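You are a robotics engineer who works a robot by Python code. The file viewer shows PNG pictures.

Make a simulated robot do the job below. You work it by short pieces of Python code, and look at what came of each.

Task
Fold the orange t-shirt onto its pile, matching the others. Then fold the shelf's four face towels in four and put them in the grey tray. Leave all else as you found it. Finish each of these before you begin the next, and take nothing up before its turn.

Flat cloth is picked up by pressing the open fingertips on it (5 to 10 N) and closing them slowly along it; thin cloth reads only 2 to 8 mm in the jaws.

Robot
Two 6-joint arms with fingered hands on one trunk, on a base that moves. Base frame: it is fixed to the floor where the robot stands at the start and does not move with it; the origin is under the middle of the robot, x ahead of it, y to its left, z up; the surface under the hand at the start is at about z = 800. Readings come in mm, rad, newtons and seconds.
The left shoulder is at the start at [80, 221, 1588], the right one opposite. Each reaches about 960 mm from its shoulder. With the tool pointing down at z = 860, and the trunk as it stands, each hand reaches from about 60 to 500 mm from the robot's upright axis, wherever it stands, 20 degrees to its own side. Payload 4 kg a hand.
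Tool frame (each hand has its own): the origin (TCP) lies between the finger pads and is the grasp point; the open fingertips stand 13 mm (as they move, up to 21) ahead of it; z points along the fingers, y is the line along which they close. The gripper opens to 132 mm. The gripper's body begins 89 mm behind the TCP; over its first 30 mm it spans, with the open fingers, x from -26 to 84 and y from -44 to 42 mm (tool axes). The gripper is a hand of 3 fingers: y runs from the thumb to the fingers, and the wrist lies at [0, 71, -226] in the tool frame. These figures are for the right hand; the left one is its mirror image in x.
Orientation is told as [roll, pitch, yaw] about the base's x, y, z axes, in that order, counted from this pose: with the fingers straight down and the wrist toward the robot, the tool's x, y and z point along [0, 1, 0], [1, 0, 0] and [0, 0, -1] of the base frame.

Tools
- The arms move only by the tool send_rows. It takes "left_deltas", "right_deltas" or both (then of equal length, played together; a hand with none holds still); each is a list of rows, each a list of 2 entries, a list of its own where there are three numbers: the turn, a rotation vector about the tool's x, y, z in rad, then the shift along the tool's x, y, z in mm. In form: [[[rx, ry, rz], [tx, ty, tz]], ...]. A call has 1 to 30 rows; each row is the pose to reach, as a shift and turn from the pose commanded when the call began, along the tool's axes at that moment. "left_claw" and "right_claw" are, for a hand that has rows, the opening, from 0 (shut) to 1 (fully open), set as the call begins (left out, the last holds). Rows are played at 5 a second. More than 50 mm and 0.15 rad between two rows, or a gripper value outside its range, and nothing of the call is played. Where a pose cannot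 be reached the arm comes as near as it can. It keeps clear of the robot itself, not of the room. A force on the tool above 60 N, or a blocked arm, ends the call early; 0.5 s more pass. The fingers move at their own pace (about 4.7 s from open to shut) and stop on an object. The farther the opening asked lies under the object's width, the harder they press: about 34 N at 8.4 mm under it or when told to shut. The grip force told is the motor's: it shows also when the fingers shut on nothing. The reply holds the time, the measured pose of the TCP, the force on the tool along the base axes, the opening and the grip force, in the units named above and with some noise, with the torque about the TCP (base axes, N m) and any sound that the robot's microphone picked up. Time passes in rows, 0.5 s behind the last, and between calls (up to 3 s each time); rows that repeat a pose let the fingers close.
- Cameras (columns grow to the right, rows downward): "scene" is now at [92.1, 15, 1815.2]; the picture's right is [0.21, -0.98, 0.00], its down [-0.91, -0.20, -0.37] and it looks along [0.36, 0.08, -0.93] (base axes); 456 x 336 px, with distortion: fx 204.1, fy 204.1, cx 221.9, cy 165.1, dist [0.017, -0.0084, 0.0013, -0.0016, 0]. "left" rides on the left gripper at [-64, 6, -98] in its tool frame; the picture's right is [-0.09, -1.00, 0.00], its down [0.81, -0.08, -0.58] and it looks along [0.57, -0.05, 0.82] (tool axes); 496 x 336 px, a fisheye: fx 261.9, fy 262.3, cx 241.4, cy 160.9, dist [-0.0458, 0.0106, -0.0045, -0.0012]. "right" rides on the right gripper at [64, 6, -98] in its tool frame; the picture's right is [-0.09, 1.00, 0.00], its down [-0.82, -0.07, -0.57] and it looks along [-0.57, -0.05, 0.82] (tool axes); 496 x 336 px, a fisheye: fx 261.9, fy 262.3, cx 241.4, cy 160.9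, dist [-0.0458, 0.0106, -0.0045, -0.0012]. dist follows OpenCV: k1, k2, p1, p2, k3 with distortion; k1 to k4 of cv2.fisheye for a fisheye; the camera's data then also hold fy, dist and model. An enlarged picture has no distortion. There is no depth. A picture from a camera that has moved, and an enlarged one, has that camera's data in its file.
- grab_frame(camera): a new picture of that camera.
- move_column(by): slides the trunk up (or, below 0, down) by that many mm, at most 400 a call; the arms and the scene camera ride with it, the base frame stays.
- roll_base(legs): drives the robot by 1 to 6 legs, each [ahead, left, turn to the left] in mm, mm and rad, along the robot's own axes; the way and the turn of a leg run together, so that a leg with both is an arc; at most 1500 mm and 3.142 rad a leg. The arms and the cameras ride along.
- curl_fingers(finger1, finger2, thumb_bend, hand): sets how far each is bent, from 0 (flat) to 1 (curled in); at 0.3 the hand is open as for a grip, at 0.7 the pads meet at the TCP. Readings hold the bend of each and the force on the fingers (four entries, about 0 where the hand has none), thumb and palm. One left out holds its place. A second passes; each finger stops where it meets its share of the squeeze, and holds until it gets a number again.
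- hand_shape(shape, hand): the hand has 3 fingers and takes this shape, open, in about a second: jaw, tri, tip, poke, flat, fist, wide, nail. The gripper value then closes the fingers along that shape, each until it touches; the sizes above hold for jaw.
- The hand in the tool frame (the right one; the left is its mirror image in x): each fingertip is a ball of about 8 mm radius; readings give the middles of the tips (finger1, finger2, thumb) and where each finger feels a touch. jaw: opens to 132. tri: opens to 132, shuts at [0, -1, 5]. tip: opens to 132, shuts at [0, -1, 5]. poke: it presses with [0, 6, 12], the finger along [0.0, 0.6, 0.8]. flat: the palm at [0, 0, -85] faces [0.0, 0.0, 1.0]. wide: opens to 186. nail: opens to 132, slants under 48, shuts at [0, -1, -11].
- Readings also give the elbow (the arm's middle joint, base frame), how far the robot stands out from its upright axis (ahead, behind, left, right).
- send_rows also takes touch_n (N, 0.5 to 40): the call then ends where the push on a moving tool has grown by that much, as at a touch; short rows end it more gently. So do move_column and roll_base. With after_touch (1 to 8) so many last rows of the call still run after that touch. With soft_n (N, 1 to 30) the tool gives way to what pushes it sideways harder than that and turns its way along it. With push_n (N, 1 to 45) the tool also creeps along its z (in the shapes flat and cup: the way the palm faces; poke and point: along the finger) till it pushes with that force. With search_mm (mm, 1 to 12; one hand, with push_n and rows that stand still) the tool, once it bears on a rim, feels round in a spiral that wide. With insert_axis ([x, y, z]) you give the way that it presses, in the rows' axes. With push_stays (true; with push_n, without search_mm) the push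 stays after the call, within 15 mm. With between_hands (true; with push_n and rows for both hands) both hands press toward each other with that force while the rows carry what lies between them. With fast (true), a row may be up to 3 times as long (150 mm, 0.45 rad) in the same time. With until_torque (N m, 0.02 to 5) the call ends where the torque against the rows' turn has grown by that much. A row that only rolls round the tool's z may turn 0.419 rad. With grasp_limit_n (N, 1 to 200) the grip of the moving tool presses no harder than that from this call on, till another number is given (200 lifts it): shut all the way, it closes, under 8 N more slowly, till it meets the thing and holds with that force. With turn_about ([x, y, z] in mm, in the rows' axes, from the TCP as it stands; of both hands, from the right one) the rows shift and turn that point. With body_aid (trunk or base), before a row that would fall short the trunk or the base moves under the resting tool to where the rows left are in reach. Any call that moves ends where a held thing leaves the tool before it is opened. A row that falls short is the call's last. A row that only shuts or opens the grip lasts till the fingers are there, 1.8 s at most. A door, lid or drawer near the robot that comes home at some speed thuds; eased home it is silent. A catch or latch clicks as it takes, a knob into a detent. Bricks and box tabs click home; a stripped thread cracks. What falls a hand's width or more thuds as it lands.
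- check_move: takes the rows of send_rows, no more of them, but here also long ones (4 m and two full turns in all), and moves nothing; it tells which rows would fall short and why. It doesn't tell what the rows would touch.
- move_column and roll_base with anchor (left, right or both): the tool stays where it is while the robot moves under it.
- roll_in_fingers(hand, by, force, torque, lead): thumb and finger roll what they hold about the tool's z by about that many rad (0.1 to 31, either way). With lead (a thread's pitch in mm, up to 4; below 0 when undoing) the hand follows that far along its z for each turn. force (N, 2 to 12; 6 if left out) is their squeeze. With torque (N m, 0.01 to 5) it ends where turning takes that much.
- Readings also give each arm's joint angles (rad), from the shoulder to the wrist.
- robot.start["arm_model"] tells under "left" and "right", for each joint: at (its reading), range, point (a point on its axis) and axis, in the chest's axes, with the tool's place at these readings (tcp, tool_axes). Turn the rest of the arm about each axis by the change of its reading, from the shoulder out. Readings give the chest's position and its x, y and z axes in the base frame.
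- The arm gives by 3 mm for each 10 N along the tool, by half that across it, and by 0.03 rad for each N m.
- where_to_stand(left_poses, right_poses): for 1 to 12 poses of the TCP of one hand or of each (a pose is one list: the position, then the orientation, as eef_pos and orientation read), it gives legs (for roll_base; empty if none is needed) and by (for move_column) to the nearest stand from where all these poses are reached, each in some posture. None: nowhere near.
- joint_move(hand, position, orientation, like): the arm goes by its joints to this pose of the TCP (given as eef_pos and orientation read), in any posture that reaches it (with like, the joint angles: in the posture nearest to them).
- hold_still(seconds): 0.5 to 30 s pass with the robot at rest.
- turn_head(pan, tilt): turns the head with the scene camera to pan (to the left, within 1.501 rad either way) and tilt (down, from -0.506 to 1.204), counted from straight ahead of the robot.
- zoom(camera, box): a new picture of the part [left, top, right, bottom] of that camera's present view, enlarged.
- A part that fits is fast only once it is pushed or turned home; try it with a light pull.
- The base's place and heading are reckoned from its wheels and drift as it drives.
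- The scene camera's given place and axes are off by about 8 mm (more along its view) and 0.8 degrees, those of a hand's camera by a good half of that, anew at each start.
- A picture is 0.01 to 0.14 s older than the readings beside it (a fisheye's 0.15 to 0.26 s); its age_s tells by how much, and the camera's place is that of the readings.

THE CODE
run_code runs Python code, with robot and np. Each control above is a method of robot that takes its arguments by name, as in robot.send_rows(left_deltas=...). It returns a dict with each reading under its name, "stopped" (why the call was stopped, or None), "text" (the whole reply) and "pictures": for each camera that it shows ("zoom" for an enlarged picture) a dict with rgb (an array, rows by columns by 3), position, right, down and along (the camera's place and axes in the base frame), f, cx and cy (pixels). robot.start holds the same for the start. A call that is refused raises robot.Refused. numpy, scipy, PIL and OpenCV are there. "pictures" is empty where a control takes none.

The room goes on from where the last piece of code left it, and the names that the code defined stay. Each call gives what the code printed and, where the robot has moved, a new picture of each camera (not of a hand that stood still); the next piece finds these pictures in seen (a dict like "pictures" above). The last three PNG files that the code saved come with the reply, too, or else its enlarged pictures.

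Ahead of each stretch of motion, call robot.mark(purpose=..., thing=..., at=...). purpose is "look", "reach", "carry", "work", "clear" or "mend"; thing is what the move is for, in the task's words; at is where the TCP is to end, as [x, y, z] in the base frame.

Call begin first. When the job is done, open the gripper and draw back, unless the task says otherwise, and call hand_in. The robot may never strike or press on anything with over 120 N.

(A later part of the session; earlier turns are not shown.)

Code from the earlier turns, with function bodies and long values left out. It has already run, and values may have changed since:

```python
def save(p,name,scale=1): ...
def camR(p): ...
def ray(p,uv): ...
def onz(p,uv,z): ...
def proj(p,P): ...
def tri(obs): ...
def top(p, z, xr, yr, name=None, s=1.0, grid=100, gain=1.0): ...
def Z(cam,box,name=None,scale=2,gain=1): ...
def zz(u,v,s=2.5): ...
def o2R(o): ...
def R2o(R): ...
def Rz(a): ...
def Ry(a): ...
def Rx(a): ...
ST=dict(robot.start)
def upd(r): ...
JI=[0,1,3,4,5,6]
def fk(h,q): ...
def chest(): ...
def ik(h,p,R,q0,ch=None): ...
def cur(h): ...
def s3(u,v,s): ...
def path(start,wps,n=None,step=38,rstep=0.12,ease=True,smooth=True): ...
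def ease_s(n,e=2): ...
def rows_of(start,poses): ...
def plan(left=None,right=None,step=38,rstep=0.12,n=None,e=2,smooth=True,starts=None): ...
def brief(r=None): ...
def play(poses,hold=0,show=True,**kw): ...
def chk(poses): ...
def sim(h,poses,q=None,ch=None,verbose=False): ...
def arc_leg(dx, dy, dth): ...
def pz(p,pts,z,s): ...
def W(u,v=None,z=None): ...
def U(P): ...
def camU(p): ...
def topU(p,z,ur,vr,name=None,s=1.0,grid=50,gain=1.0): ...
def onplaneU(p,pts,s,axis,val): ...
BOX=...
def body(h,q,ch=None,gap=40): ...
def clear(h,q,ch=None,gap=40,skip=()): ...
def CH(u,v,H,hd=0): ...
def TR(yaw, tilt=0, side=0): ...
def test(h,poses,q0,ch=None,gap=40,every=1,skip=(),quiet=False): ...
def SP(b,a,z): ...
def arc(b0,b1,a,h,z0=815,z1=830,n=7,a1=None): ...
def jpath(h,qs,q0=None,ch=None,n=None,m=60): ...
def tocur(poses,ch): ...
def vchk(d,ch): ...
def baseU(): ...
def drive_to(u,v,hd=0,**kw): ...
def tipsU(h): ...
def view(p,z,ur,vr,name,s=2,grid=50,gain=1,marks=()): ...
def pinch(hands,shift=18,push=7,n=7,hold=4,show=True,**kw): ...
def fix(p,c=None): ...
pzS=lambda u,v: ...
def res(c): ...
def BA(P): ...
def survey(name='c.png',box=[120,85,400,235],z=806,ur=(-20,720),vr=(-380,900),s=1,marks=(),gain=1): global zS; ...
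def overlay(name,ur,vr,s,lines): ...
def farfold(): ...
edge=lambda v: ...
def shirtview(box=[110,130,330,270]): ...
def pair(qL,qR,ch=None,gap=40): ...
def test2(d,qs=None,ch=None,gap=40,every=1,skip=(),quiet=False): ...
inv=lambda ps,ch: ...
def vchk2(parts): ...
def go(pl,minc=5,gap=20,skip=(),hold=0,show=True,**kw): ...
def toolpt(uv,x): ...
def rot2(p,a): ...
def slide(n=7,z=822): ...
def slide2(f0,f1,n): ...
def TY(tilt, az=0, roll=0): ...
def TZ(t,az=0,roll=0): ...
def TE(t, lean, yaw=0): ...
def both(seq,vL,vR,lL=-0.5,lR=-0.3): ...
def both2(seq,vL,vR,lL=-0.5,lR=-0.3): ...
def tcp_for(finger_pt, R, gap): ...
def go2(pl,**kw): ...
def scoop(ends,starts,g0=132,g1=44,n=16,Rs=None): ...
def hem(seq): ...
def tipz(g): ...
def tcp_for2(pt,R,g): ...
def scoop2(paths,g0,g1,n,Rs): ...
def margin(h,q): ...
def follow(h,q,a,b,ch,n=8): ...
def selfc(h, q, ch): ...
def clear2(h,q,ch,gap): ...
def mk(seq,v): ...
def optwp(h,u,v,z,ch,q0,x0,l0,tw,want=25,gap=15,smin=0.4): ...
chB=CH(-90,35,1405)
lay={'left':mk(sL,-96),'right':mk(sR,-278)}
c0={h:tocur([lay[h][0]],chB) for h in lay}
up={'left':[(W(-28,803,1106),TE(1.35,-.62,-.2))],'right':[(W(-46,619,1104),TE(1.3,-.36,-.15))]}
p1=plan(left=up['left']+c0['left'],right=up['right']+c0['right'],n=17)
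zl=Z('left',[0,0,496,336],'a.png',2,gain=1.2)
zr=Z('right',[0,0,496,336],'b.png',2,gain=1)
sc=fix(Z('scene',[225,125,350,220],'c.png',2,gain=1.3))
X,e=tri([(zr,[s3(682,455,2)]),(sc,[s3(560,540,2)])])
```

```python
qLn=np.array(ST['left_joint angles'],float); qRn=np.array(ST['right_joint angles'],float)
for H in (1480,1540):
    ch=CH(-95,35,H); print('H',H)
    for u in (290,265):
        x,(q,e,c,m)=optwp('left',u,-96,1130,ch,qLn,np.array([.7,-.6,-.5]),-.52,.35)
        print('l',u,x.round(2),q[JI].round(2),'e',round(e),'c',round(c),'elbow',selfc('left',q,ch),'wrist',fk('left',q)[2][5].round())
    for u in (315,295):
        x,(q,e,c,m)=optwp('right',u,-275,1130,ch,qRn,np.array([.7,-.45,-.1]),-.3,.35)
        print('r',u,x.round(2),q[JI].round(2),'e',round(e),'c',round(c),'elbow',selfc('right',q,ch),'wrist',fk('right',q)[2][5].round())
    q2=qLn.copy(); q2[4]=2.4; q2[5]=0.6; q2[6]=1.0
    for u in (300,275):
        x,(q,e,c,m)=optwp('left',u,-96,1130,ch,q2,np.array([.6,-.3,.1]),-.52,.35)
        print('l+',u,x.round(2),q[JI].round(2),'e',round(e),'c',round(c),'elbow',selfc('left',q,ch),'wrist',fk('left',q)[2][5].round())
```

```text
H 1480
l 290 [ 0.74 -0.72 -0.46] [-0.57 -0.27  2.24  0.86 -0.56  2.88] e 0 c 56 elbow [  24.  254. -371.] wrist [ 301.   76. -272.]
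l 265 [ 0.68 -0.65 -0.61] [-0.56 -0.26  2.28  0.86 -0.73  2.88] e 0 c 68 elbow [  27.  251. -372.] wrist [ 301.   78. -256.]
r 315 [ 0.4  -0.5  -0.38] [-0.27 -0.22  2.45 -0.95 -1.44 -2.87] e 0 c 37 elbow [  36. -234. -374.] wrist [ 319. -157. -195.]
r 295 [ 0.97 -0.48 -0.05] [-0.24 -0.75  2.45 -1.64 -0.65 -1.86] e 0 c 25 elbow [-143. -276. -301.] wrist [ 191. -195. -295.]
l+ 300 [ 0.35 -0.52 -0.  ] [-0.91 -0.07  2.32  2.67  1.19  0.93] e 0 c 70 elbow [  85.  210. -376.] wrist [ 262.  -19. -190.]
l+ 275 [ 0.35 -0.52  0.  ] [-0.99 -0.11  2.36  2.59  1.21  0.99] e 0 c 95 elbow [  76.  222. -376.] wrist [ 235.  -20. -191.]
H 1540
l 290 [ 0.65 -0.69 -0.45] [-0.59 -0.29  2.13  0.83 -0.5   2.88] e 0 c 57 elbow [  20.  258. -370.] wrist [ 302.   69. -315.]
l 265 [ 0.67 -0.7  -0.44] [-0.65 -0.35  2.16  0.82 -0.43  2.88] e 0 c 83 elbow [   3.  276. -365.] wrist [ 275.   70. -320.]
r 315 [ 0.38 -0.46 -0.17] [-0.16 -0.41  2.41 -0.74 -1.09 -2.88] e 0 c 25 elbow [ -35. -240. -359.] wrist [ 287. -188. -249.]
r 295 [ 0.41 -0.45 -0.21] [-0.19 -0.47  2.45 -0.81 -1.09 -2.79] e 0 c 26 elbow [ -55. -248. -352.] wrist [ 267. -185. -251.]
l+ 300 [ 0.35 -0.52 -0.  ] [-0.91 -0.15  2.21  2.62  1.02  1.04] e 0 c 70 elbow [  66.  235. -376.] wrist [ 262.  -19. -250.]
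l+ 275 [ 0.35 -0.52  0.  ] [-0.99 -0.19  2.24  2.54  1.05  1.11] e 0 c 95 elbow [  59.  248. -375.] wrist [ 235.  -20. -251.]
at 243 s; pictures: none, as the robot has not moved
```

```python
sL=[(266,1045,.66,-.67,-.53),(335,1020,.70,-.66,-.45),(400,985,.70,-.64,-.40),(460,945,.66,-.62,-.36),(520,910,.57,-.6,-.33),(580,880,.43,-.56,-.3),(625,864,.29,-.52,-.29)]
sR=[(298,1045,.55,-.47,-.28),(350,1018,.60,-.44,-.22),(405,983,.64,-.42,-.19),(462,944,.64,-.42,-.19),(520,910,.58,-.43,-.19),(580,880,.46,-.45,-.19),(625,864,.32,-.46,-.2)]
chB=CH(-92,35,1405)
lay={'left':mk(sL,-96),'right':mk(sR,-277)}
c0={h:tocur([lay[h][0]],chB) for h in lay}
print([U(c0[h][0][0]).round() for h in c0])
p1=plan(left=c0['left'],right=c0['right'],n=7)
q=test2(p1,gap=15,every=2)
p2=plan(left=lay['left'][1:],right=lay['right'][1:],starts={h:lay[h][0] for h in lay},n=16)
q2=test2(p2,qs=q,ch=chB,gap=15,every=2)
r=vchk2([(p1,None),(p2,chB)])
```

```text
[array([-232.,  610., 1104.]), array([-199.,  429., 1104.])]
 l [-186  610 1184] [-0.59 -0.25  2.33  0.89 -0.45  2.74] e0 (417, 'cam', 'table') r [-181  428 1184] [-0.43 -0.44  2.5  -1.51 -1.15 -2.32] e0 (467, 'flange', 'table') (56, 'fing', 'wrist')
 l [-202  610 1155] [-0.6  -0.27  2.32  0.82 -0.52  2.85] e0 (399, 'cam', 'table') r [-188  428 1155] [-0.39 -0.45  2.52 -1.34 -1.15 -2.44] e0 (452, 'flange', 'table') (53, 'flange', 'wrist')
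 l [-222  610 1121] [-0.61 -0.29  2.3   0.76 -0.6   2.95] e0 (379, 'cam', 'table') r [-195  429 1121] [-0.33 -0.46  2.52 -1.12 -1.16 -2.59] e0 (433, 'flange', 'table') (51, 'flange', 'wrist')
 l [-232  610 1104] [-0.61 -0.29  2.29  0.74 -0.65  3.  ] e0 (370, 'cam', 'table') r [-199  429 1104] [-0.29 -0.45  2.51 -1.01 -1.17 -2.67] e0 (422, 'flange', 'table') (51, 'flange', 'wrist')
max err 0.0 jump 0.11 {'left': (370, 'cam', 'table'), 'right': (422, 'flange', 'table'), 'pair': (51, 'flange', 'wrist')}
 l [ 275  -96 1042] [-0.6  -0.28  2.26  0.75 -0.64  2.98] e0 (82, 'cam', 'shelf') r [ 306 -277 1041] [-0.27 -0.44  2.49 -1.   -1.14 -2.67] e0 (34, 'cam', 'right') (54, 'flange', 'wrist')
 l [ 321  -96 1026] [-0.55 -0.22  2.15  0.81 -0.58  2.89] e0 (52, 'flange', 'shelf') r [ 346 -277 1020] [-0.2  -0.4   2.39 -0.95 -0.98 -2.65] e0 (29, 'cam', 'right') (67, 'flange', 'wrist')
 l [ 372  -96 1001] [-0.5  -0.13  2.    0.89 -0.53  2.79] e0 (24, 'flange', 'shelf') r [ 391 -277  992] [-0.15 -0.32  2.24 -0.95 -0.85 -2.59] e0 (26, 'cam', 'right') (77, 'flange', 'wrist')
 l [422 -96 971] [-0.46 -0.04  1.82  0.96 -0.49  2.69] e0 (31, 'flange', 'shelf') r [ 435 -277  962] [-0.12 -0.23  2.06 -0.99 -0.77 -2.52] e0 (25, 'cam', 'right') (80, 'flange', 'wrist')
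 l [470 -96 939] [-0.43  0.07  1.63  1.01 -0.46  2.62] e0 (27, 'wrist', 'shelf') r [ 480 -277  933] [-0.1  -0.11  1.88 -1.02 -0.73 -2.47] e0 (25, 'cam', 'right') (79, 'flange', 'wrist')
 l [520 -96 910] [-0.4   0.21  1.42  1.01 -0.46  2.62] e0 (23, 'wrist', 'shelf') r [ 527 -277  906] [-0.09  0.03  1.68 -1.01 -0.72 -2.47] e0 (13, 'wrist', 'shelf') (76, 'flange', 'wrist')
 l [571 -96 884] [-0.38  0.39  1.15  0.9  -0.46  2.71] e0 (29, 'wrist', 'shelf') r [ 575 -277  882] [-0.08  0.2   1.44 -0.98 -0.73 -2.5 ] e0 (21, 'wrist', 'shelf') (69, 'flange', 'wrist')
 l [616 -96 867] [-0.36  0.61  0.81  0.84 -0.46  2.75] e0 (25, 'wrist', 'shelf') r [ 616 -277  867] [-0.07  0.39  1.18 -0.91 -0.76 -2.56] e0 (20, 'wrist', 'shelf') (62, 'flange', 'wrist')
 l [625 -96 864] [-0.36  0.67  0.7   0.86 -0.44  2.73] e0 (24, 'wrist', 'shelf') r [ 625 -277  864] [-0.06  0.43  1.11 -0.9  -0.77 -2.56] e0 (20, 'wrist', 'shelf') (61, 'flange', 'wrist')
max err 0.0 jump 0.18 {'left': (19, 'wrist', 'shelf'), 'right': (13, 'wrist', 'shelf'), 'pair': (54, 'flange', 'wrist')}
every row is in reach
at 243 s; pictures: scene
```

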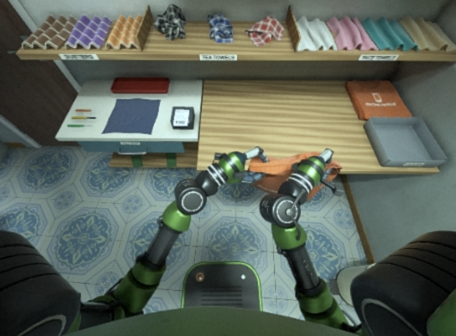

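```python
sL[0]=(266,1045,.70,-.68,-.52)
lay={'left':mk(sL,-96),'right':mk(sR,-277)}
c0={h:tocur([lay[h][0]],chB) for h in lay}
p1=plan(left=c0['left'],right=c0['right'],n=7)
r=go2(p1,gap=15,show=False)
r=upd(robot.move_column(by=95)); brief(r)
zl=Z('left',[0,0,496,336],'a.png',2,gain=1.2)
zr=Z('right',[0,0,496,336],'b.png',2,gain=1)
sc=fix(Z('scene',[215,130,345,228],'c.png',2,gain=1.3))
print(U(cur('left')[0]),U(cur('right')[0]))
```

```text
rows 7 clear (51, 'flange', 'wrist', 'pair', 4) ikerr 0.0 reach True
left pos [-96.9, 645.5, 1197.7] ori [0.684, 0.698, 2.419] F [0.3, 0.2, -1.5] gap 14.0 grip 24.9 q [-0.62, -0.316, 0.0, 2.276, 0.789, -0.585, 2.93]
right pos [-103.2, 462.7, 1198.2] ori [0.47, 0.548, 2.658] F [-4.1, -1.1, 0.3] gap 12.7 grip 24.9 q [-0.29, -0.464, 0.0, 2.52, -1.012, -1.166, -2.667]
t 246.8 base [-420.3, 846.1, -0.206] chest [-420.7, 846.7, 1559.7] stopped: None
[-232.38477757  609.96489666 1197.7       ] [-199.53981896  430.029523   1198.2       ]
at 247 s; pictures: scene, right, left, a.png, b.png, c.png
```

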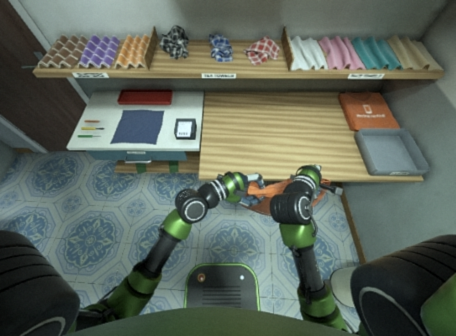

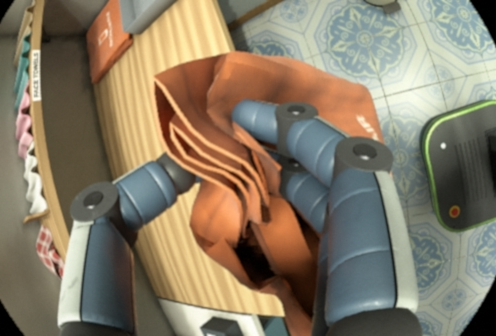

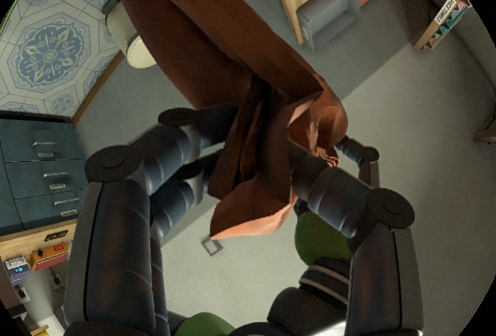

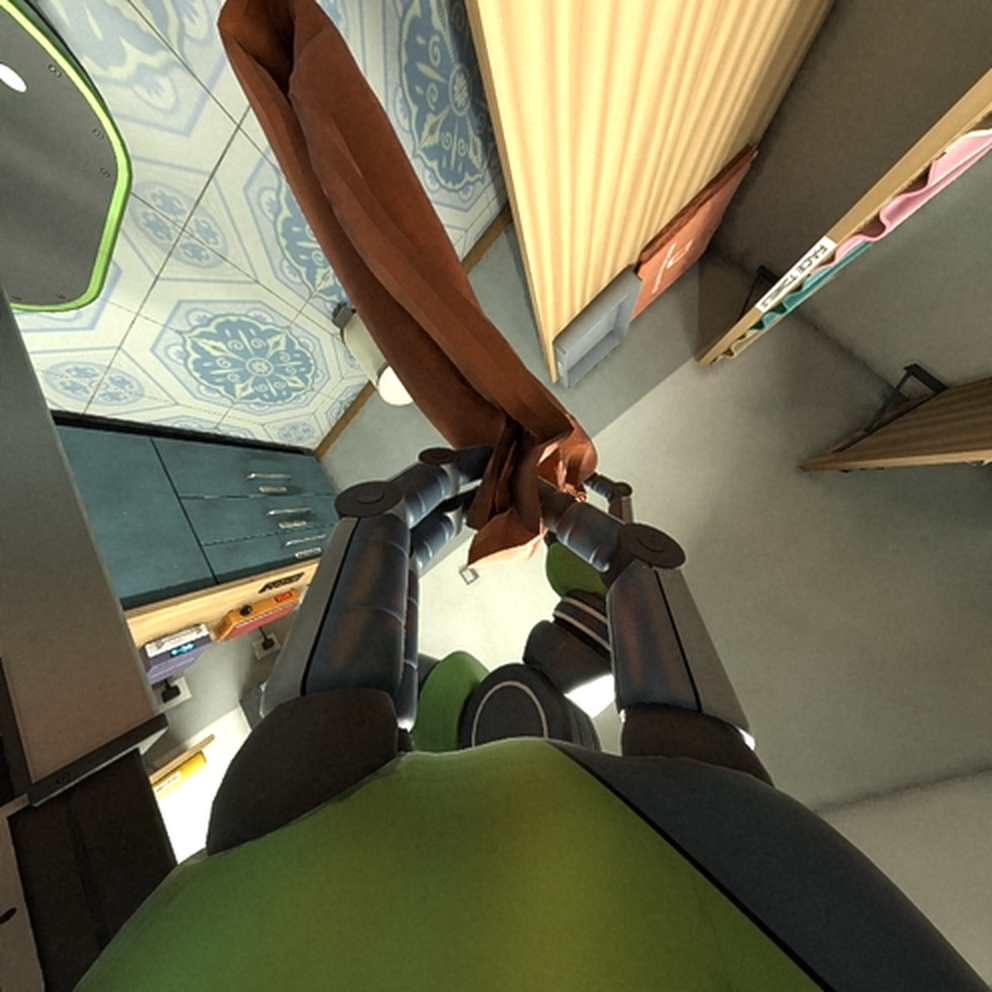

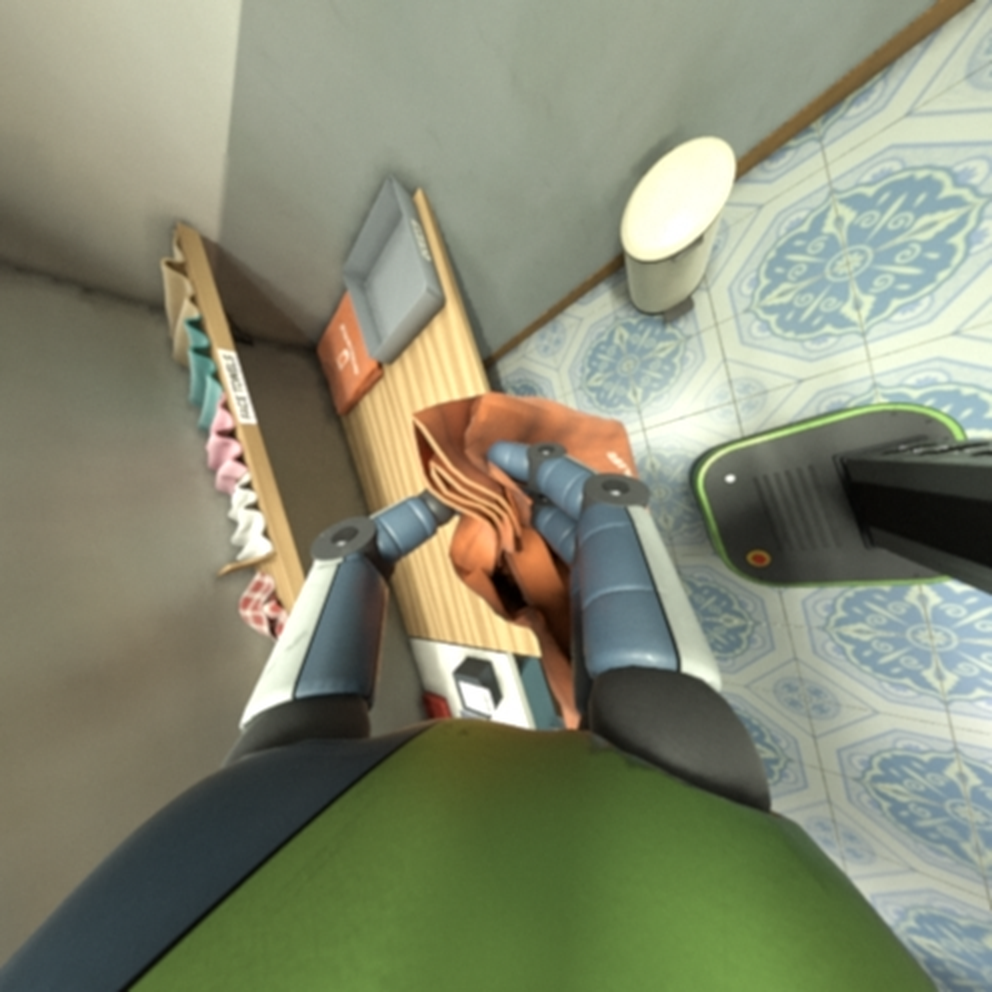

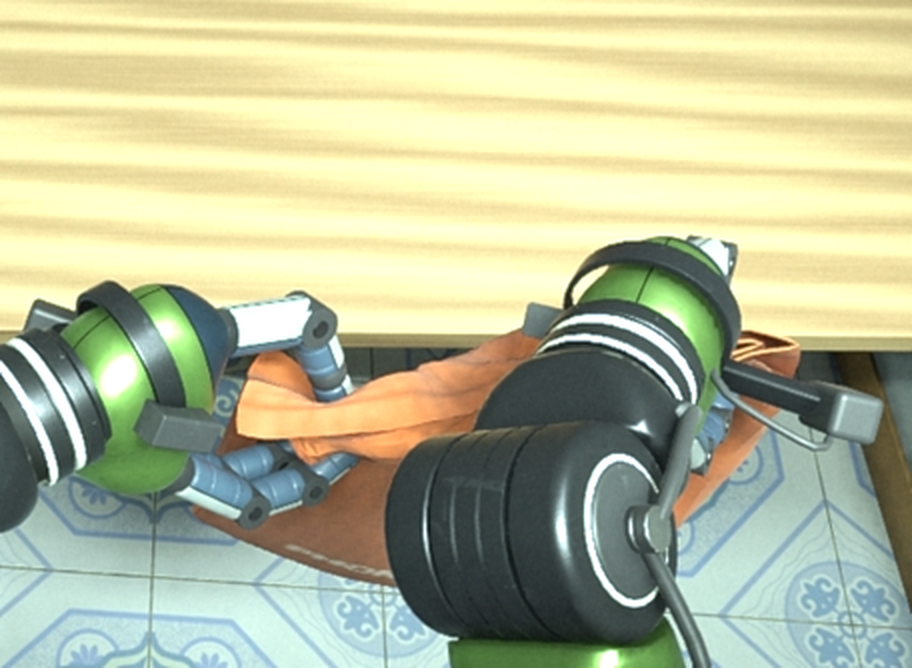

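```python
X,e=tri([(zl,[s3(220,20,2)]),(sc,[s3(192,510,2)])]); print('L bottom',U(X).round(),e)
for v in (395,385,375): print(v,onplaneU(zr,[(622,425)],2,1,v).round())
# bin: base ring on the floor, and base outline
print('bin floor',pz(zr,[(640,312),(660,313),(690,298)],0,2).round())
print('bin lid',[pz(zr,[(622,230),(660,262),(700,230),(737,160),(700,138),(650,180)],z,2).round() for z in (380,420)])
print('base',pz(zr,[(695,470),(720,438),(880,405),(935,407),(965,440),(760,585),(930,580)],250,2).round())
```

```text
L bottom [-191.  658.  971.] [0.3634686336791976, 0.3507764768654537]
395 [[-245.  395.  970.]]
385 [[-239.  385.  890.]]
375 [[-234.  375.  809.]]
bin floor [[-397.  -72.    0.]
 [-445.  -10.    0.]
 [-538.   20.    0.]]
bin lid [array([[-402., -148.,  380.],
       [-425.,   14.,  380.],
       [-516.,   25.,  380.],
       [-626.,  -44.,  380.],
       [-607., -161.,  380.],
       [-503., -190.,  380.]]), array([[-392., -121.,  420.],
       [-413.,   35.,  420.],
       [-501.,   45.,  420.],
       [-606.,  -21.,  420.],
       [-588., -133.,  420.],
       [-488., -161.,  420.]])]
base [[-236.  607.  250.]
 [-335.  545.  250.]
 [-613.  642.  250.]
 [-670.  694.  250.]
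 [-671.  786.  250.]
 [-211. 1025.  250.]
 [-503. 1085.  250.]]
at 247 s; pictures: none, as the robot has not moved
```

```python
b=baseU(); print(b)
d1=Rz(-b[2])@np.array([-76-b[0],340-b[1],0]); d2=Rz(-b[2])@np.array([0,45-340,0])
r=upd(robot.roll_base(legs=[[float(d1[0]),float(d1[1]),0],[float(d2[0]),float(d2[1]),0]])); brief(r); print(baseU())
zl=Z('left',[0,0,496,336],'a.png',2,gain=1.2)
zr=Z('right',[0,0,496,336],'b.png',2,gain=1)
print(U(cur('left')[0]),U(cur('right')[0]))
```

```text
[-591.13643757  736.94980302    0.009     ]
left pos [249.7, -142.0, 1198.2] ori [0.682, 0.698, 2.416] F [0.4, 0.2, -1.7] gap 14.0 grip 24.6 q [-0.62, -0.314, 0.0, 2.278, 0.787, -0.585, 2.932]
right pos [243.1, -325.4, 1198.8] ori [0.47, 0.548, 2.655] F [-4.5, -0.7, 0.4] gap 12.7 grip 25.2 q [-0.286, -0.463, 0.0, 2.522, -1.009, -1.164, -2.67]
t 253.2 base [-70.9, 58.3, -0.207] chest [-73.5, 59.7, 1559.6] stopped: None
[-81.70578142  41.83139112   0.008     ]
[ 274.24634045  -85.45779513 1198.2       ] [ 306.9262146  -266.04335885 1198.8       ]
at 254 s; pictures: scene, right, left, a.png, b.png
```

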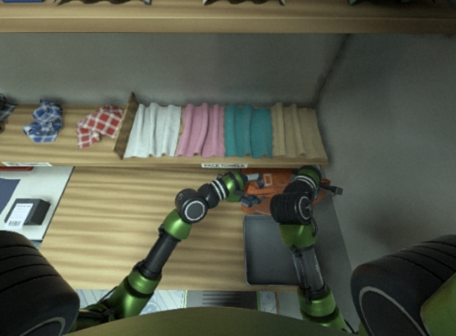

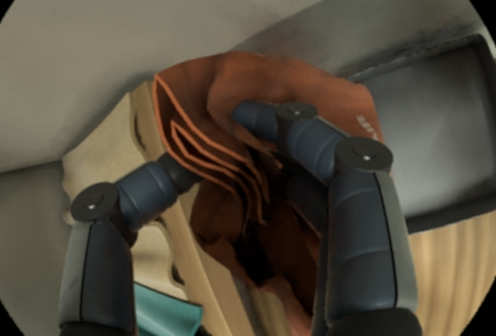

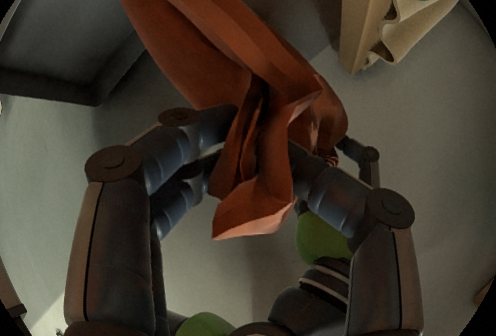

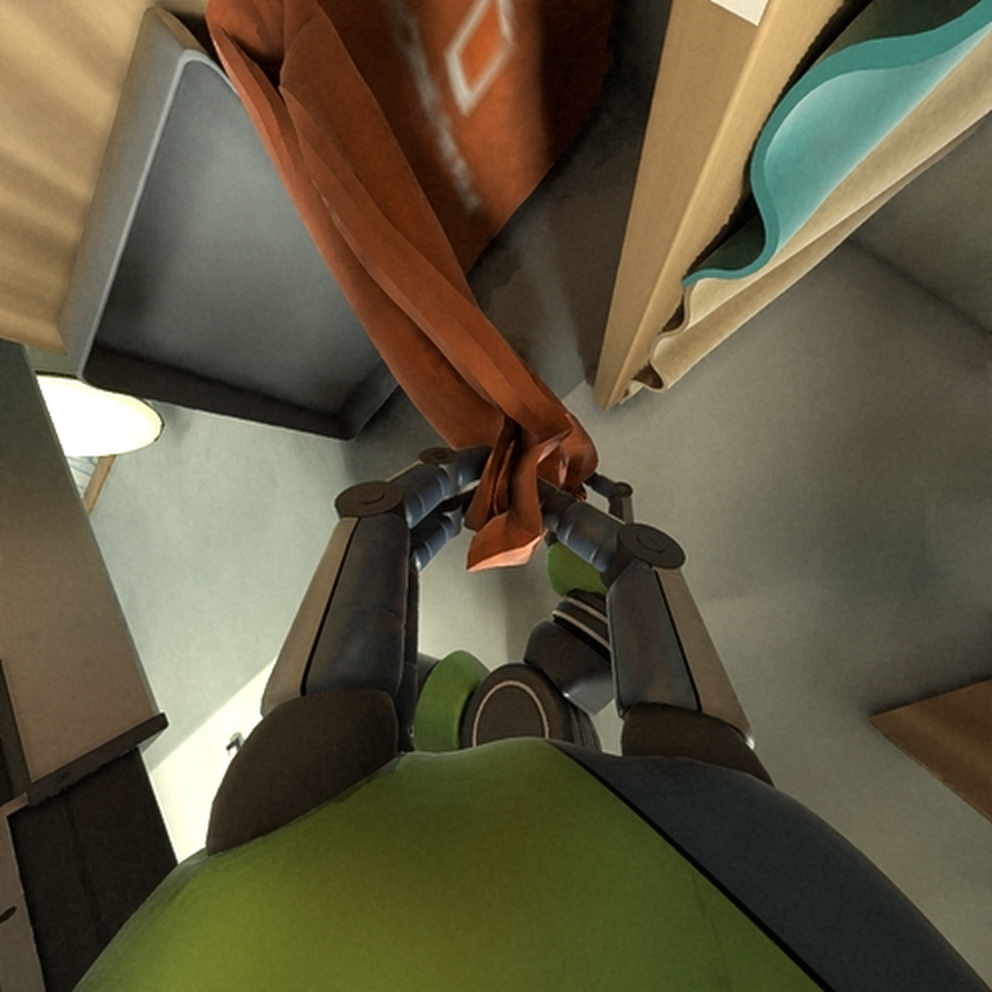

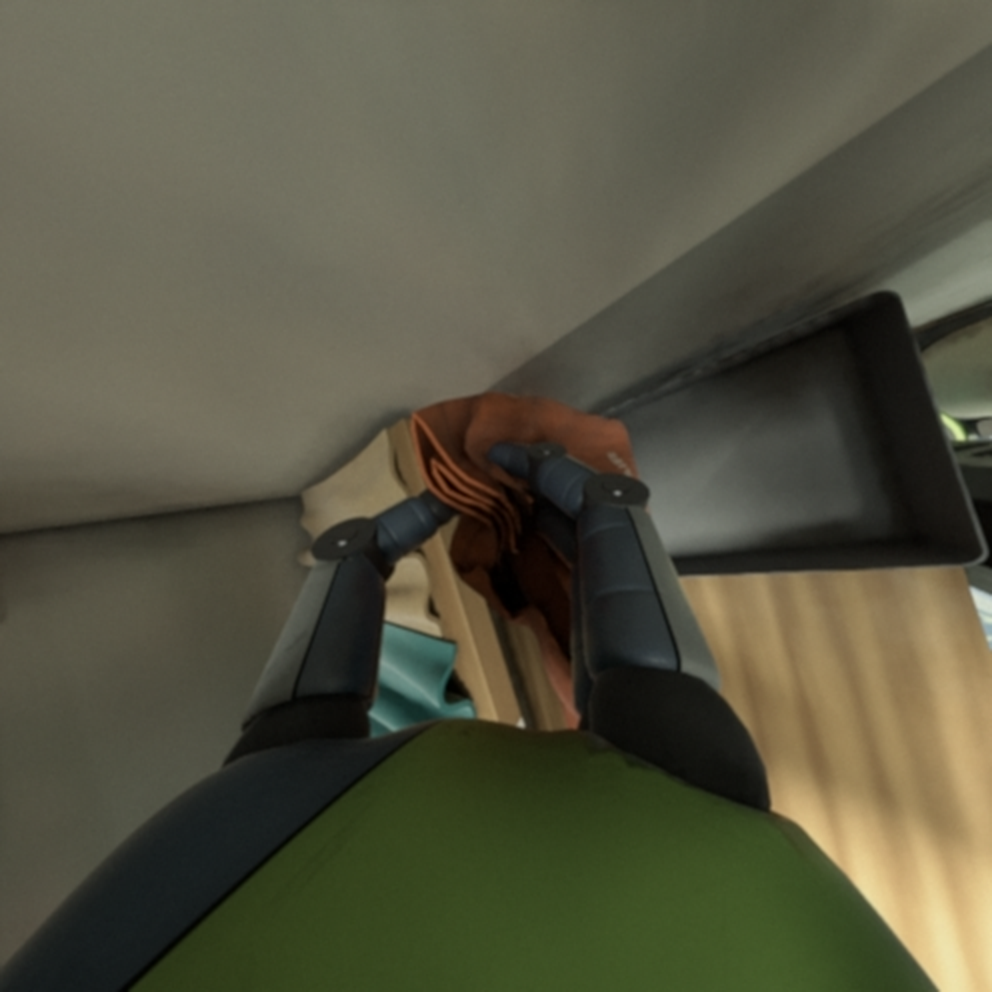

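```python
sc=fix(Z('scene',[225,145,365,300],'c.png',2,gain=1.3))
print(np.asarray(sc['rgb']).shape)
X,e=tri([(zl,[s3(80,378,2)]),(zr,[s3(888,293,2)])]); print('tray near right',U(X).round(),e)
X,e=tri([(zl,[s3(607,408,2)]),(zr,[s3(402,418,2)])]); print('shelf top right',U(X).round(),e)
X,e=tri([(zl,[s3(850,240,2)]),(zr,[s3(300,495,2)])]); print('room corner?',U(X).round(),e)
print('left: rim',pz(zl,[(80,378),(185,52),(352,438),(130,200)],868,2).round())
print('right: rim',pz(zr,[(888,293),(985,562),(700,572),(700,378)],868,2).round())
print('pile right edge',pz(zl,[(470,272),(520,205),(575,135),(605,80)],830,2).round())
```

```text
(334, 456, 3)
tray near right [ -54. -220.  746.] [138.79934002958558, 138.7929294254258]
shelf top right [ 410. -357. 1158.] [0.4354625913439136, 0.43445902351150356]
room corner? [ 694. -357. 1178.] [10.736465123044177, 10.735288260400429]
left: rim [[  16.  -58.  868.]
 [ 275. -116.  868.]
 [ -45. -328.  868.]
 [ 180.  -92.  868.]]
right: rim [[ -48. -334.  868.]
 [   9.  -67.  868.]
 [ 212. -116.  868.]
 [  93. -360.  868.]]
pile right edge [[ 314. -420.  830.]
 [ 425. -440.  830.]
 [ 525. -462.  830.]
 [ 574. -457.  830.]]
at 254 s; pictures: c.png
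```

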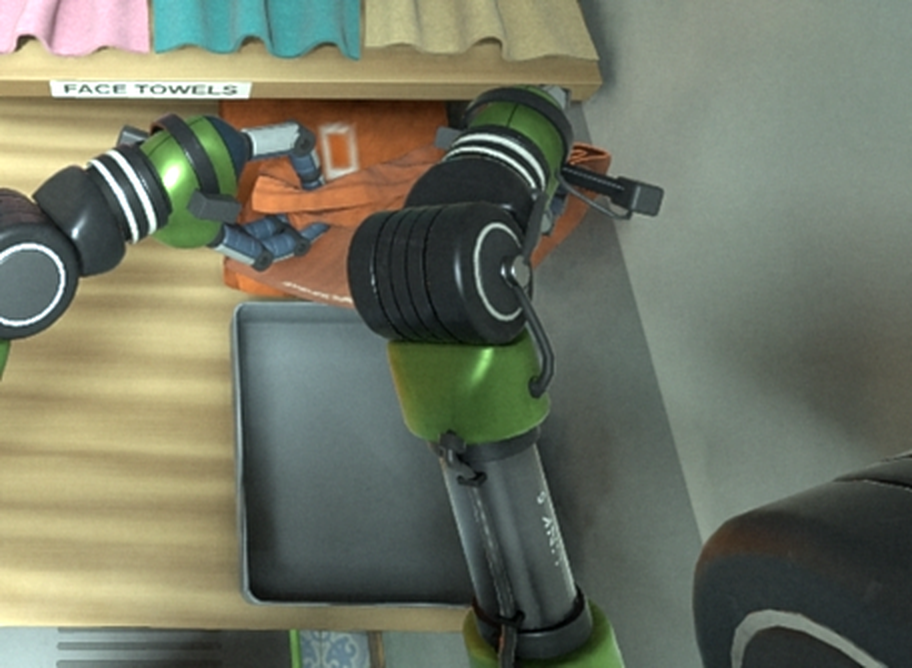

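```python
print('left: rim',U(pz(zl,[(80,378),(185,52),(352,438),(130,200),(215,408)],868,2)).round())
print('right: rim',U(pz(zr,[(888,293),(985,562),(700,572),(700,378)],868,2)).round())
print('pile right edge',U(pz(zl,[(470,272),(520,205),(575,135),(605,80)],830,2)).round())
print('scene tray',U(pz(sc,[(233,305),(243,603),(460,606),(340,303)],868,2)).round())
print('scene pile',U(pz(sc,[(224,288),(220,105),(260,297)],825,2)).round())
print('scene table edge',U(pz(sc,[(0,626),(460,631)],801,2)).round())
X,e=tri([(zl,[s3(607,408,2)]),(sc,[s3(601,62,2)])]); print('shelf top right',U(X).round(),e)
X,e=tri([(zl,[s3(595,400,2)]),(sc,[s3(601,84,2)])]); print('shelf bot right',U(X).round(),e)
X,e=tri([(zl,[s3(686,283,2)]),(sc,[s3(360,57,2)])]); print('teal right',U(X).round(),e)
X,e=tri([(zl,[s3(80,378,2)]),(zr,[s3(985,562,2)]),(sc,[s3(243,603,2)])]); print('tray near left',U(X).round(),e)
X,e=tri([(zl,[s3(352,438,2)]),(zr,[s3(888,293,2)])]); print('tray near right',U(X).round(),e)
X,e=tri([(zl,[s3(185,52,2)]),(sc,[s3(233,305,2)])]); print('tray far left',U(X).round(),e)
zz=Z('left',[150,0,400,200],'a.png',2,gain=2.5)
```

```text
left: rim [[  28.  -53.  868.]
 [ 293.  -55.  868.]
 [  26. -330.  868.]
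 [ 196.  -52.  868.]
 [  27. -138.  868.]]
right: rim [[  24. -336.  868.]
 [  23.  -63.  868.]
 [ 232.  -68.  868.]
 [ 167. -332.  868.]]
pile right edge [[ 397. -343.  830.]
 [ 509. -339.  830.]
 [ 611. -339.  830.]
 [ 658. -324.  830.]]
scene tray [[ 301.  -54.  868.]
 [  29.  -51.  868.]
 [  29. -246.  868.]
 [ 304. -168.  868.]]
scene pile [[333. -50. 825.]
 [566. -54. 825.]
 [323. -89. 825.]]
scene table edge [[   9.  175.  801.]
 [   8. -264.  801.]]
shelf top right [ 412. -338. 1164.] [7.925377732669834, 7.925572456818484]
shelf bot right [ 408. -347. 1141.] [5.209731580527488, 5.209831971674294]
teal right [ 423. -138. 1168.] [0.15518376573464998, 0.1543868073869668]
tray near left [ 24. -56. 862.] [1.6107310385102613, 6.719898423481574, 6.4963118570608005]
tray near right [  21. -337.  862.] [0.22452106376208109, 0.23469979348006775]
tray far left [294. -51. 890.] [1.2464146728709504, 1.2466234281974988]
at 254 s; pictures: a.png
```

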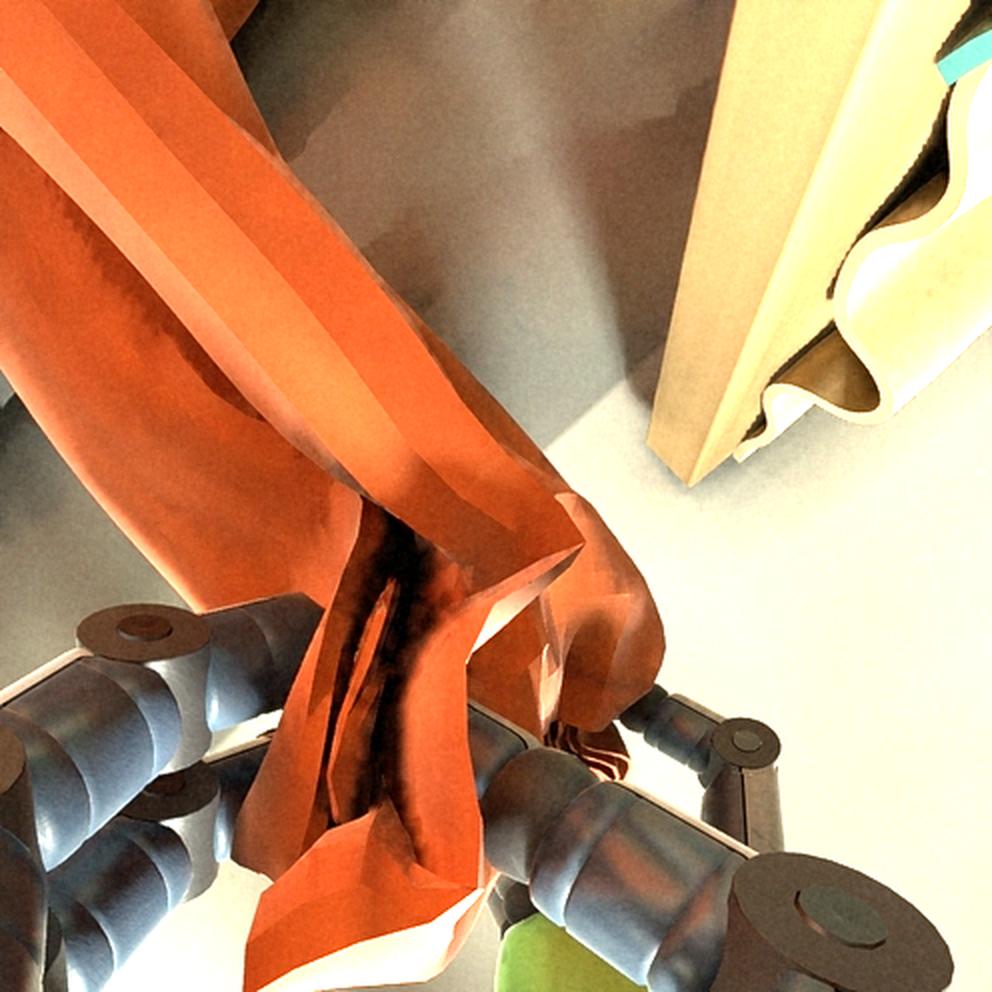

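```python
BOX.update({'table':([5,-345,760],[690,870,801]),'shelf':([396,-345,1125],[700,1900,1172]),'back':([690,-400,0],[900,2500,2500]),'right':([-2000,-600,0],[900,-340,2500]),'tray':([22,-340,800],[306,-50,870]),
 'brk1':([465,-345,1095],[700,-305,1125]),'brk2':([565,-345,1050],[700,-305,1125]),'brk3':([640,-345,990],[700,-305,1125])})
LO=np.array([b[0] for b in BOX.values()],float); HI=np.array([b[1] for b in BOX.values()],float); BN=list(BOX)
c,C=chest()
for dz in (0,-40,-80,-120,-155):
    ch=(c+[0,0,dz],C); print(dz,[clear(h,np.array(ST[h+'_joint angles']),ch,15) for h in('left','right')])
chB=(c+[0,0,-150],C)
st={h:(cur(h)[0]+[0,0,-150],cur(h)[1]) for h in('left','right')}
def mk2(seq): return [(W(u,v,z),TE(t,l,y)) for u,v,z,t,l,y in seq]
sL=[(335,-97,1022,.70,-.66,-.45),(395,-104,985,.68,-.63,-.40),(450,-107,945,.62,-.6,-.36),(505,-107,908,.52,-.57,-.32),(550,-107,880,.42,-.54,-.29)]
sR=[(358,-279,1022,.58,-.45,-.24),(412,-286,985,.60,-.43,-.2),(467,-290,945,.58,-.42,-.19),(521,-291,908,.5,-.42,-.18),(566,-291,880,.42,-.42,-.18)]
p2=plan(left=mk2(sL),right=mk2(sR),starts=st,n=18)
q2=test2(p2,ch=chB,gap=15,every=2)
r=vchk2([(p2,chB)])
```

```text
0 [(84, 'cam', 'shelf'), (56, 'fing', 'right')]
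-40 [(72, 'cam', 'shelf'), (56, 'fing', 'right')]
-80 [(71, 'cam', 'shelf'), (56, 'fing', 'right')]
-120 [(74, 'cam', 'shelf'), (56, 'fing', 'right')]
-155 [(87, 'cam', 'shelf'), (56, 'fing', 'right')]
 l [ 281  -87 1046] [-0.61 -0.3   2.26  0.8  -0.58  2.92] e0 (80, 'cam', 'shelf') r [ 313 -268 1046] [-0.27 -0.45  2.5  -1.   -1.15 -2.68] e0 (55, 'cam', 'right') (54, 'flange', 'wrist')
 l [ 312  -93 1033] [-0.59 -0.24  2.17  0.79 -0.56  2.91] e0 (61, 'flange', 'shelf') r [ 341 -275 1032] [-0.19 -0.4   2.42 -0.95 -1.04 -2.68] e0 (46, 'cam', 'right') (58, 'flange', 'wrist')
 l [ 347  -99 1015] [-0.57 -0.17  2.07  0.79 -0.52  2.89] e0 (37, 'flange', 'shelf') r [ 374 -282 1012] [-0.12 -0.35  2.32 -0.91 -0.93 -2.68] e0 (28, 'flange', 'shelf') (63, 'flange', 'wrist')
 l [ 382 -103  994] [-0.55 -0.11  1.95  0.8  -0.48  2.86] e0 (25, 'flange', 'shelf') r [ 405 -285  990] [-0.08 -0.3   2.21 -0.88 -0.83 -2.67] e0 (16, 'flange', 'shelf') (68, 'flange', 'wrist')
 l [ 415 -105  971] [-0.53 -0.04  1.83  0.8  -0.46  2.84] e0 (33, 'flange', 'shelf') r [ 437 -288  967] [-0.05 -0.23  2.09 -0.87 -0.77 -2.65] e0 (23, 'flange', 'shelf') (69, 'flange', 'wrist')
 l [ 448 -107  947] [-0.51  0.04  1.7   0.8  -0.43  2.83] e0 (40, 'flange', 'shelf') r [ 468 -290  944] [-0.03 -0.15  1.96 -0.88 -0.73 -2.63] e0 (23, 'cam', 'right') (69, 'flange', 'wrist')
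 l [ 481 -107  924] [-0.49  0.13  1.56  0.76 -0.43  2.87] e0 (26, 'wrist', 'shelf') r [ 500 -291  922] [-0.02 -0.05  1.82 -0.85 -0.72 -2.65] e0 (16, 'wrist', 'shelf') (68, 'flange', 'wrist')
 l [ 515 -107  901] [-0.47  0.23  1.4   0.71 -0.43  2.91] e0 (25, 'wrist', 'shelf') r [ 533 -291  900] [-0.01  0.05  1.67 -0.83 -0.71 -2.66] e0 (7, 'wrist', 'shelf') (66, 'flange', 'wrist')
 l [ 544 -107  884] [-0.46  0.32  1.25  0.67 -0.43  2.95] e0 (32, 'wrist', 'shelf') r [ 560 -291  883] [-0.    0.14  1.53 -0.81 -0.71 -2.66] e0 (17, 'wrist', 'shelf') (63, 'flange', 'wrist')
 l [ 550 -107  880] [-0.45  0.34  1.21  0.67 -0.43  2.95] e0 (34, 'wrist', 'shelf') r [ 566 -291  880] [-0.    0.16  1.5  -0.81 -0.71 -2.66] e0 (18, 'wrist', 'shelf') (63, 'flange', 'wrist')
max err 0.0 jump 0.09 {'left': (23, 'wrist', 'shelf'), 'right': (7, 'wrist', 'shelf'), 'pair': (54, 'flange', 'wrist')}
every row is in reach
at 254 s; pictures: scene
```

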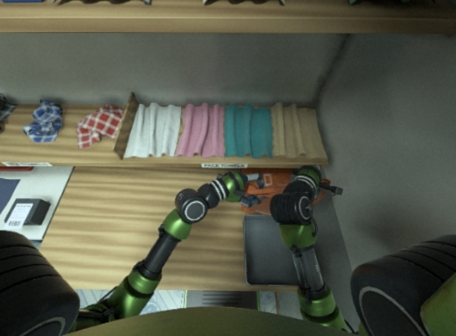

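```python
robot.mark(purpose='carry',thing='orange t-shirt',at=list(W(590,-107,864)))
r=upd(robot.move_column(by=-150)); brief(r)
zl=Z('left',[0,0,496,336],'a.png',2,gain=1.4)
zr=Z('right',[0,0,496,336],'b.png',2,gain=1.3)
sc=fix(Z('scene',[225,125,375,275],'c.png',2,gain=1.3))
```

```text
left pos [250.0, -141.0, 1049.5] ori [0.684, 0.698, 2.417] F [0.7, 0.3, -0.4] gap 14.0 grip 25.0 q [-0.621, -0.314, 0.0, 2.279, 0.785, -0.585, 2.936]
right pos [243.4, -323.9, 1050.0] ori [0.471, 0.548, 2.655] F [-4.0, -0.9, 0.7] gap 12.7 grip 25.2 q [-0.288, -0.463, 0.0, 2.522, -1.009, -1.166, -2.672]
t 256.2 base [-70.9, 58.4, -0.207] chest [-73.1, 61.5, 1410.1] stopped: None
at 258 s; pictures: scene, right, left, a.png, b.png, c.png
```

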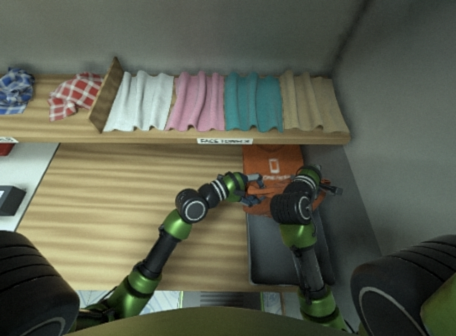

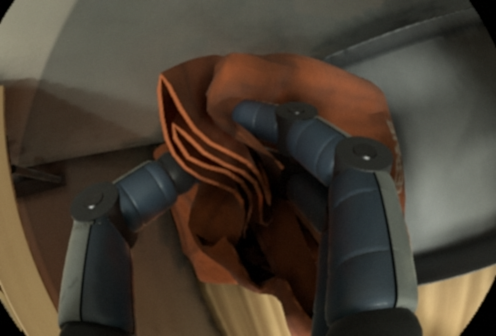

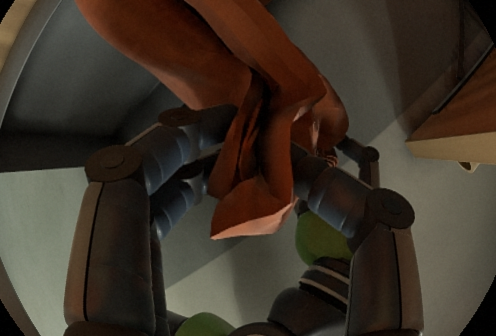

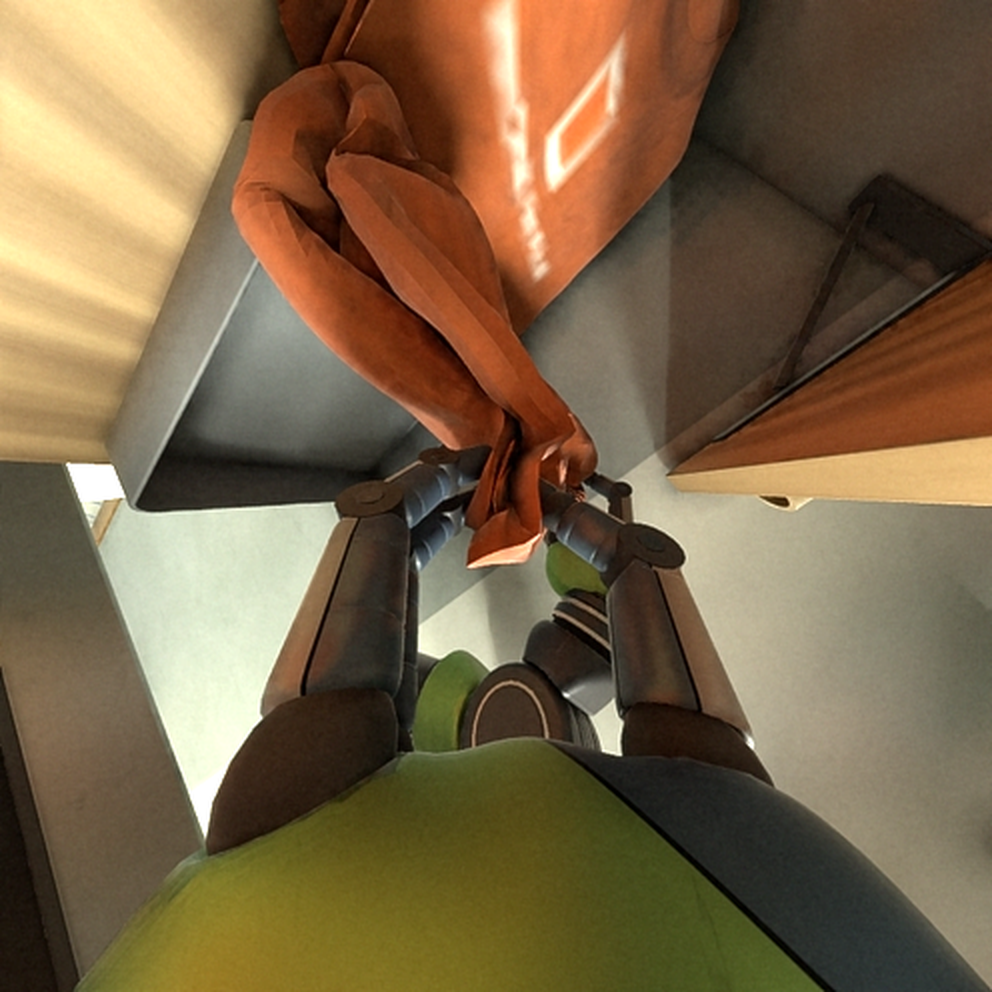

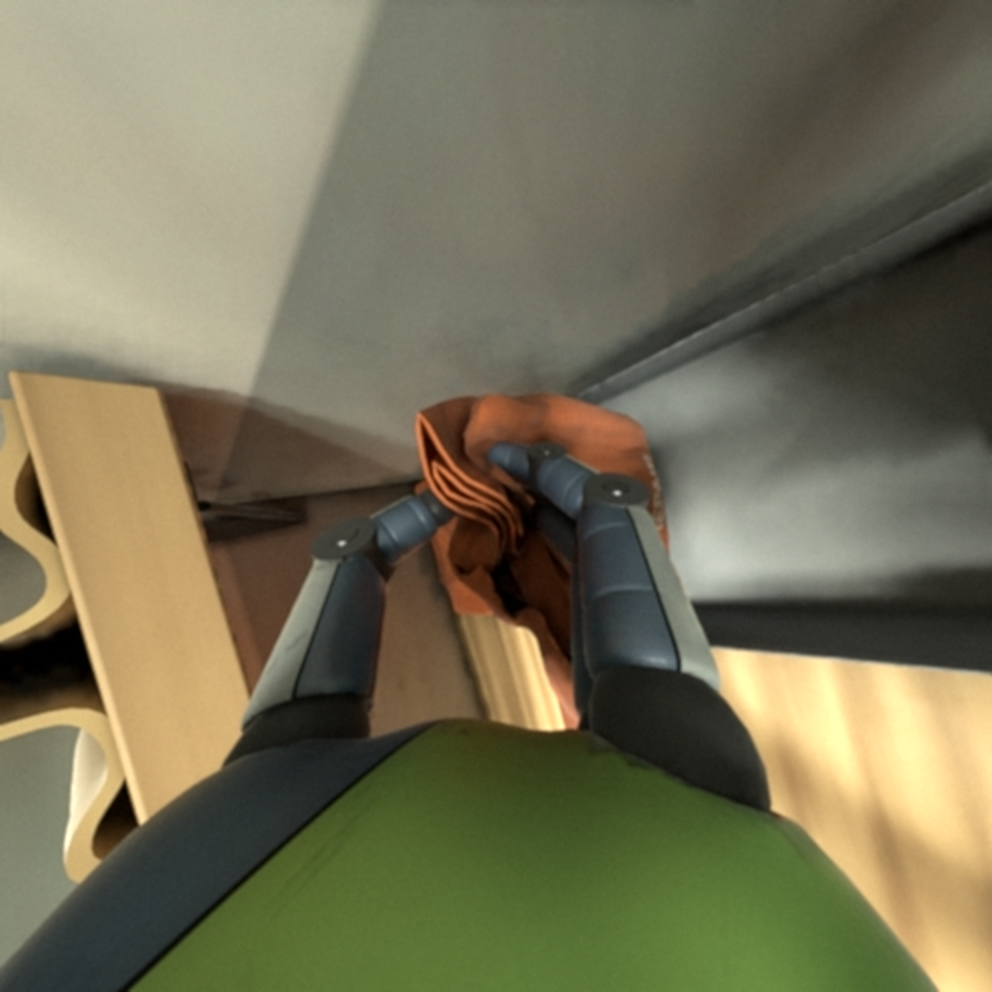

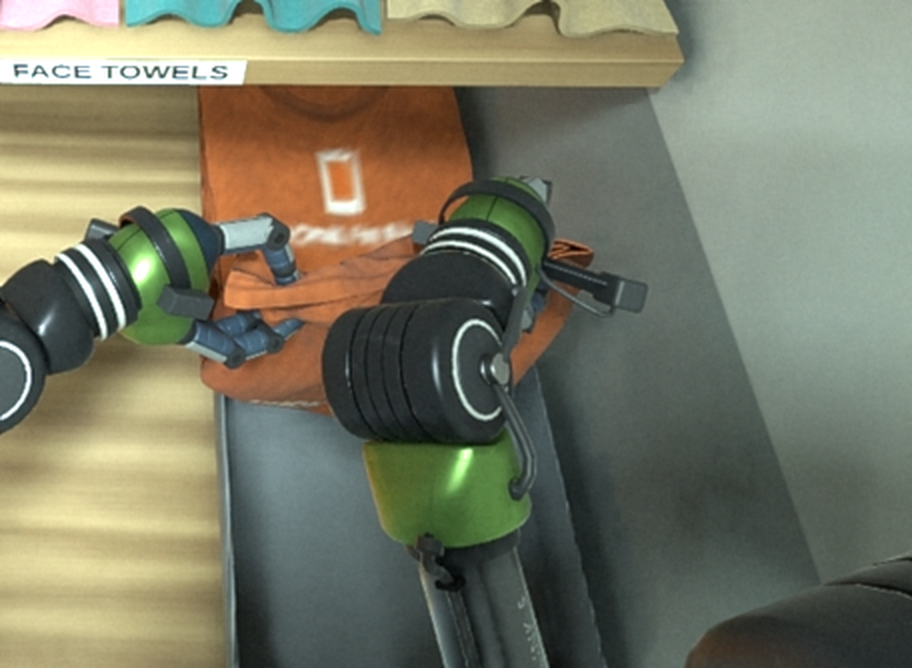

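```python
qLn=np.array(ST['left_joint angles'],float); qRn=np.array(ST['right_joint angles'],float)
c,C=chest()
for up in (100,):
    ch=(c+[0,0,up],C)
    for u in (245,230):
        x,(q,e,cc,m)=optwp('left',u,-105,1105,ch,qLn,np.array([.7,-.7,-.5]),-.6,.5)
        print('l',u,x.round(2),q[JI].round(2),'e',round(e),'c',round(cc),'elbow',selfc('left',q,ch),'wrist',fk('left',q)[2][5].round())
    for u in (300,285):
        x,(q,e,cc,m)=optwp('right',u,-283,1105,ch,qRn,np.array([.55,-.45,-.1]),-.35,.5)
        print('r',u,x.round(2),q[JI].round(2),'e',round(e),'c',round(cc),'elbow',selfc('right',q,ch),'wrist',fk('right',q)[2][5].round())
zz=Z('left',[40,0,300,200],'a.png',2,gain=1.5)
```

```text
l 245 [ 0.66 -0.75 -0.48] [-0.72 -0.36  2.17  0.86 -0.43  2.88] e 0 c 96 elbow [   6.  283. -364.] wrist [ 262.   58. -319.]
l 230 [ 0.69 -0.7  -0.54] [-0.76 -0.39  2.2   0.82 -0.41  2.87] e 0 c 109 elbow [   1.  293. -361.] wrist [ 248.   57. -316.]
r 300 [ 0.67 -0.44 -0.08] [-0.03 -0.7   2.45 -0.96 -0.55 -2.54] e 0 c 25 elbow [-134. -228. -312.] wrist [ 210. -219. -288.]
r 285 [ 0.66 -0.46 -0.16] [-0.16 -0.7   2.45 -1.15 -0.75 -2.37] e 0 c 34 elbow [-132. -256. -312.] wrist [ 207. -201. -289.]
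at 262 s; pictures: a.png
```

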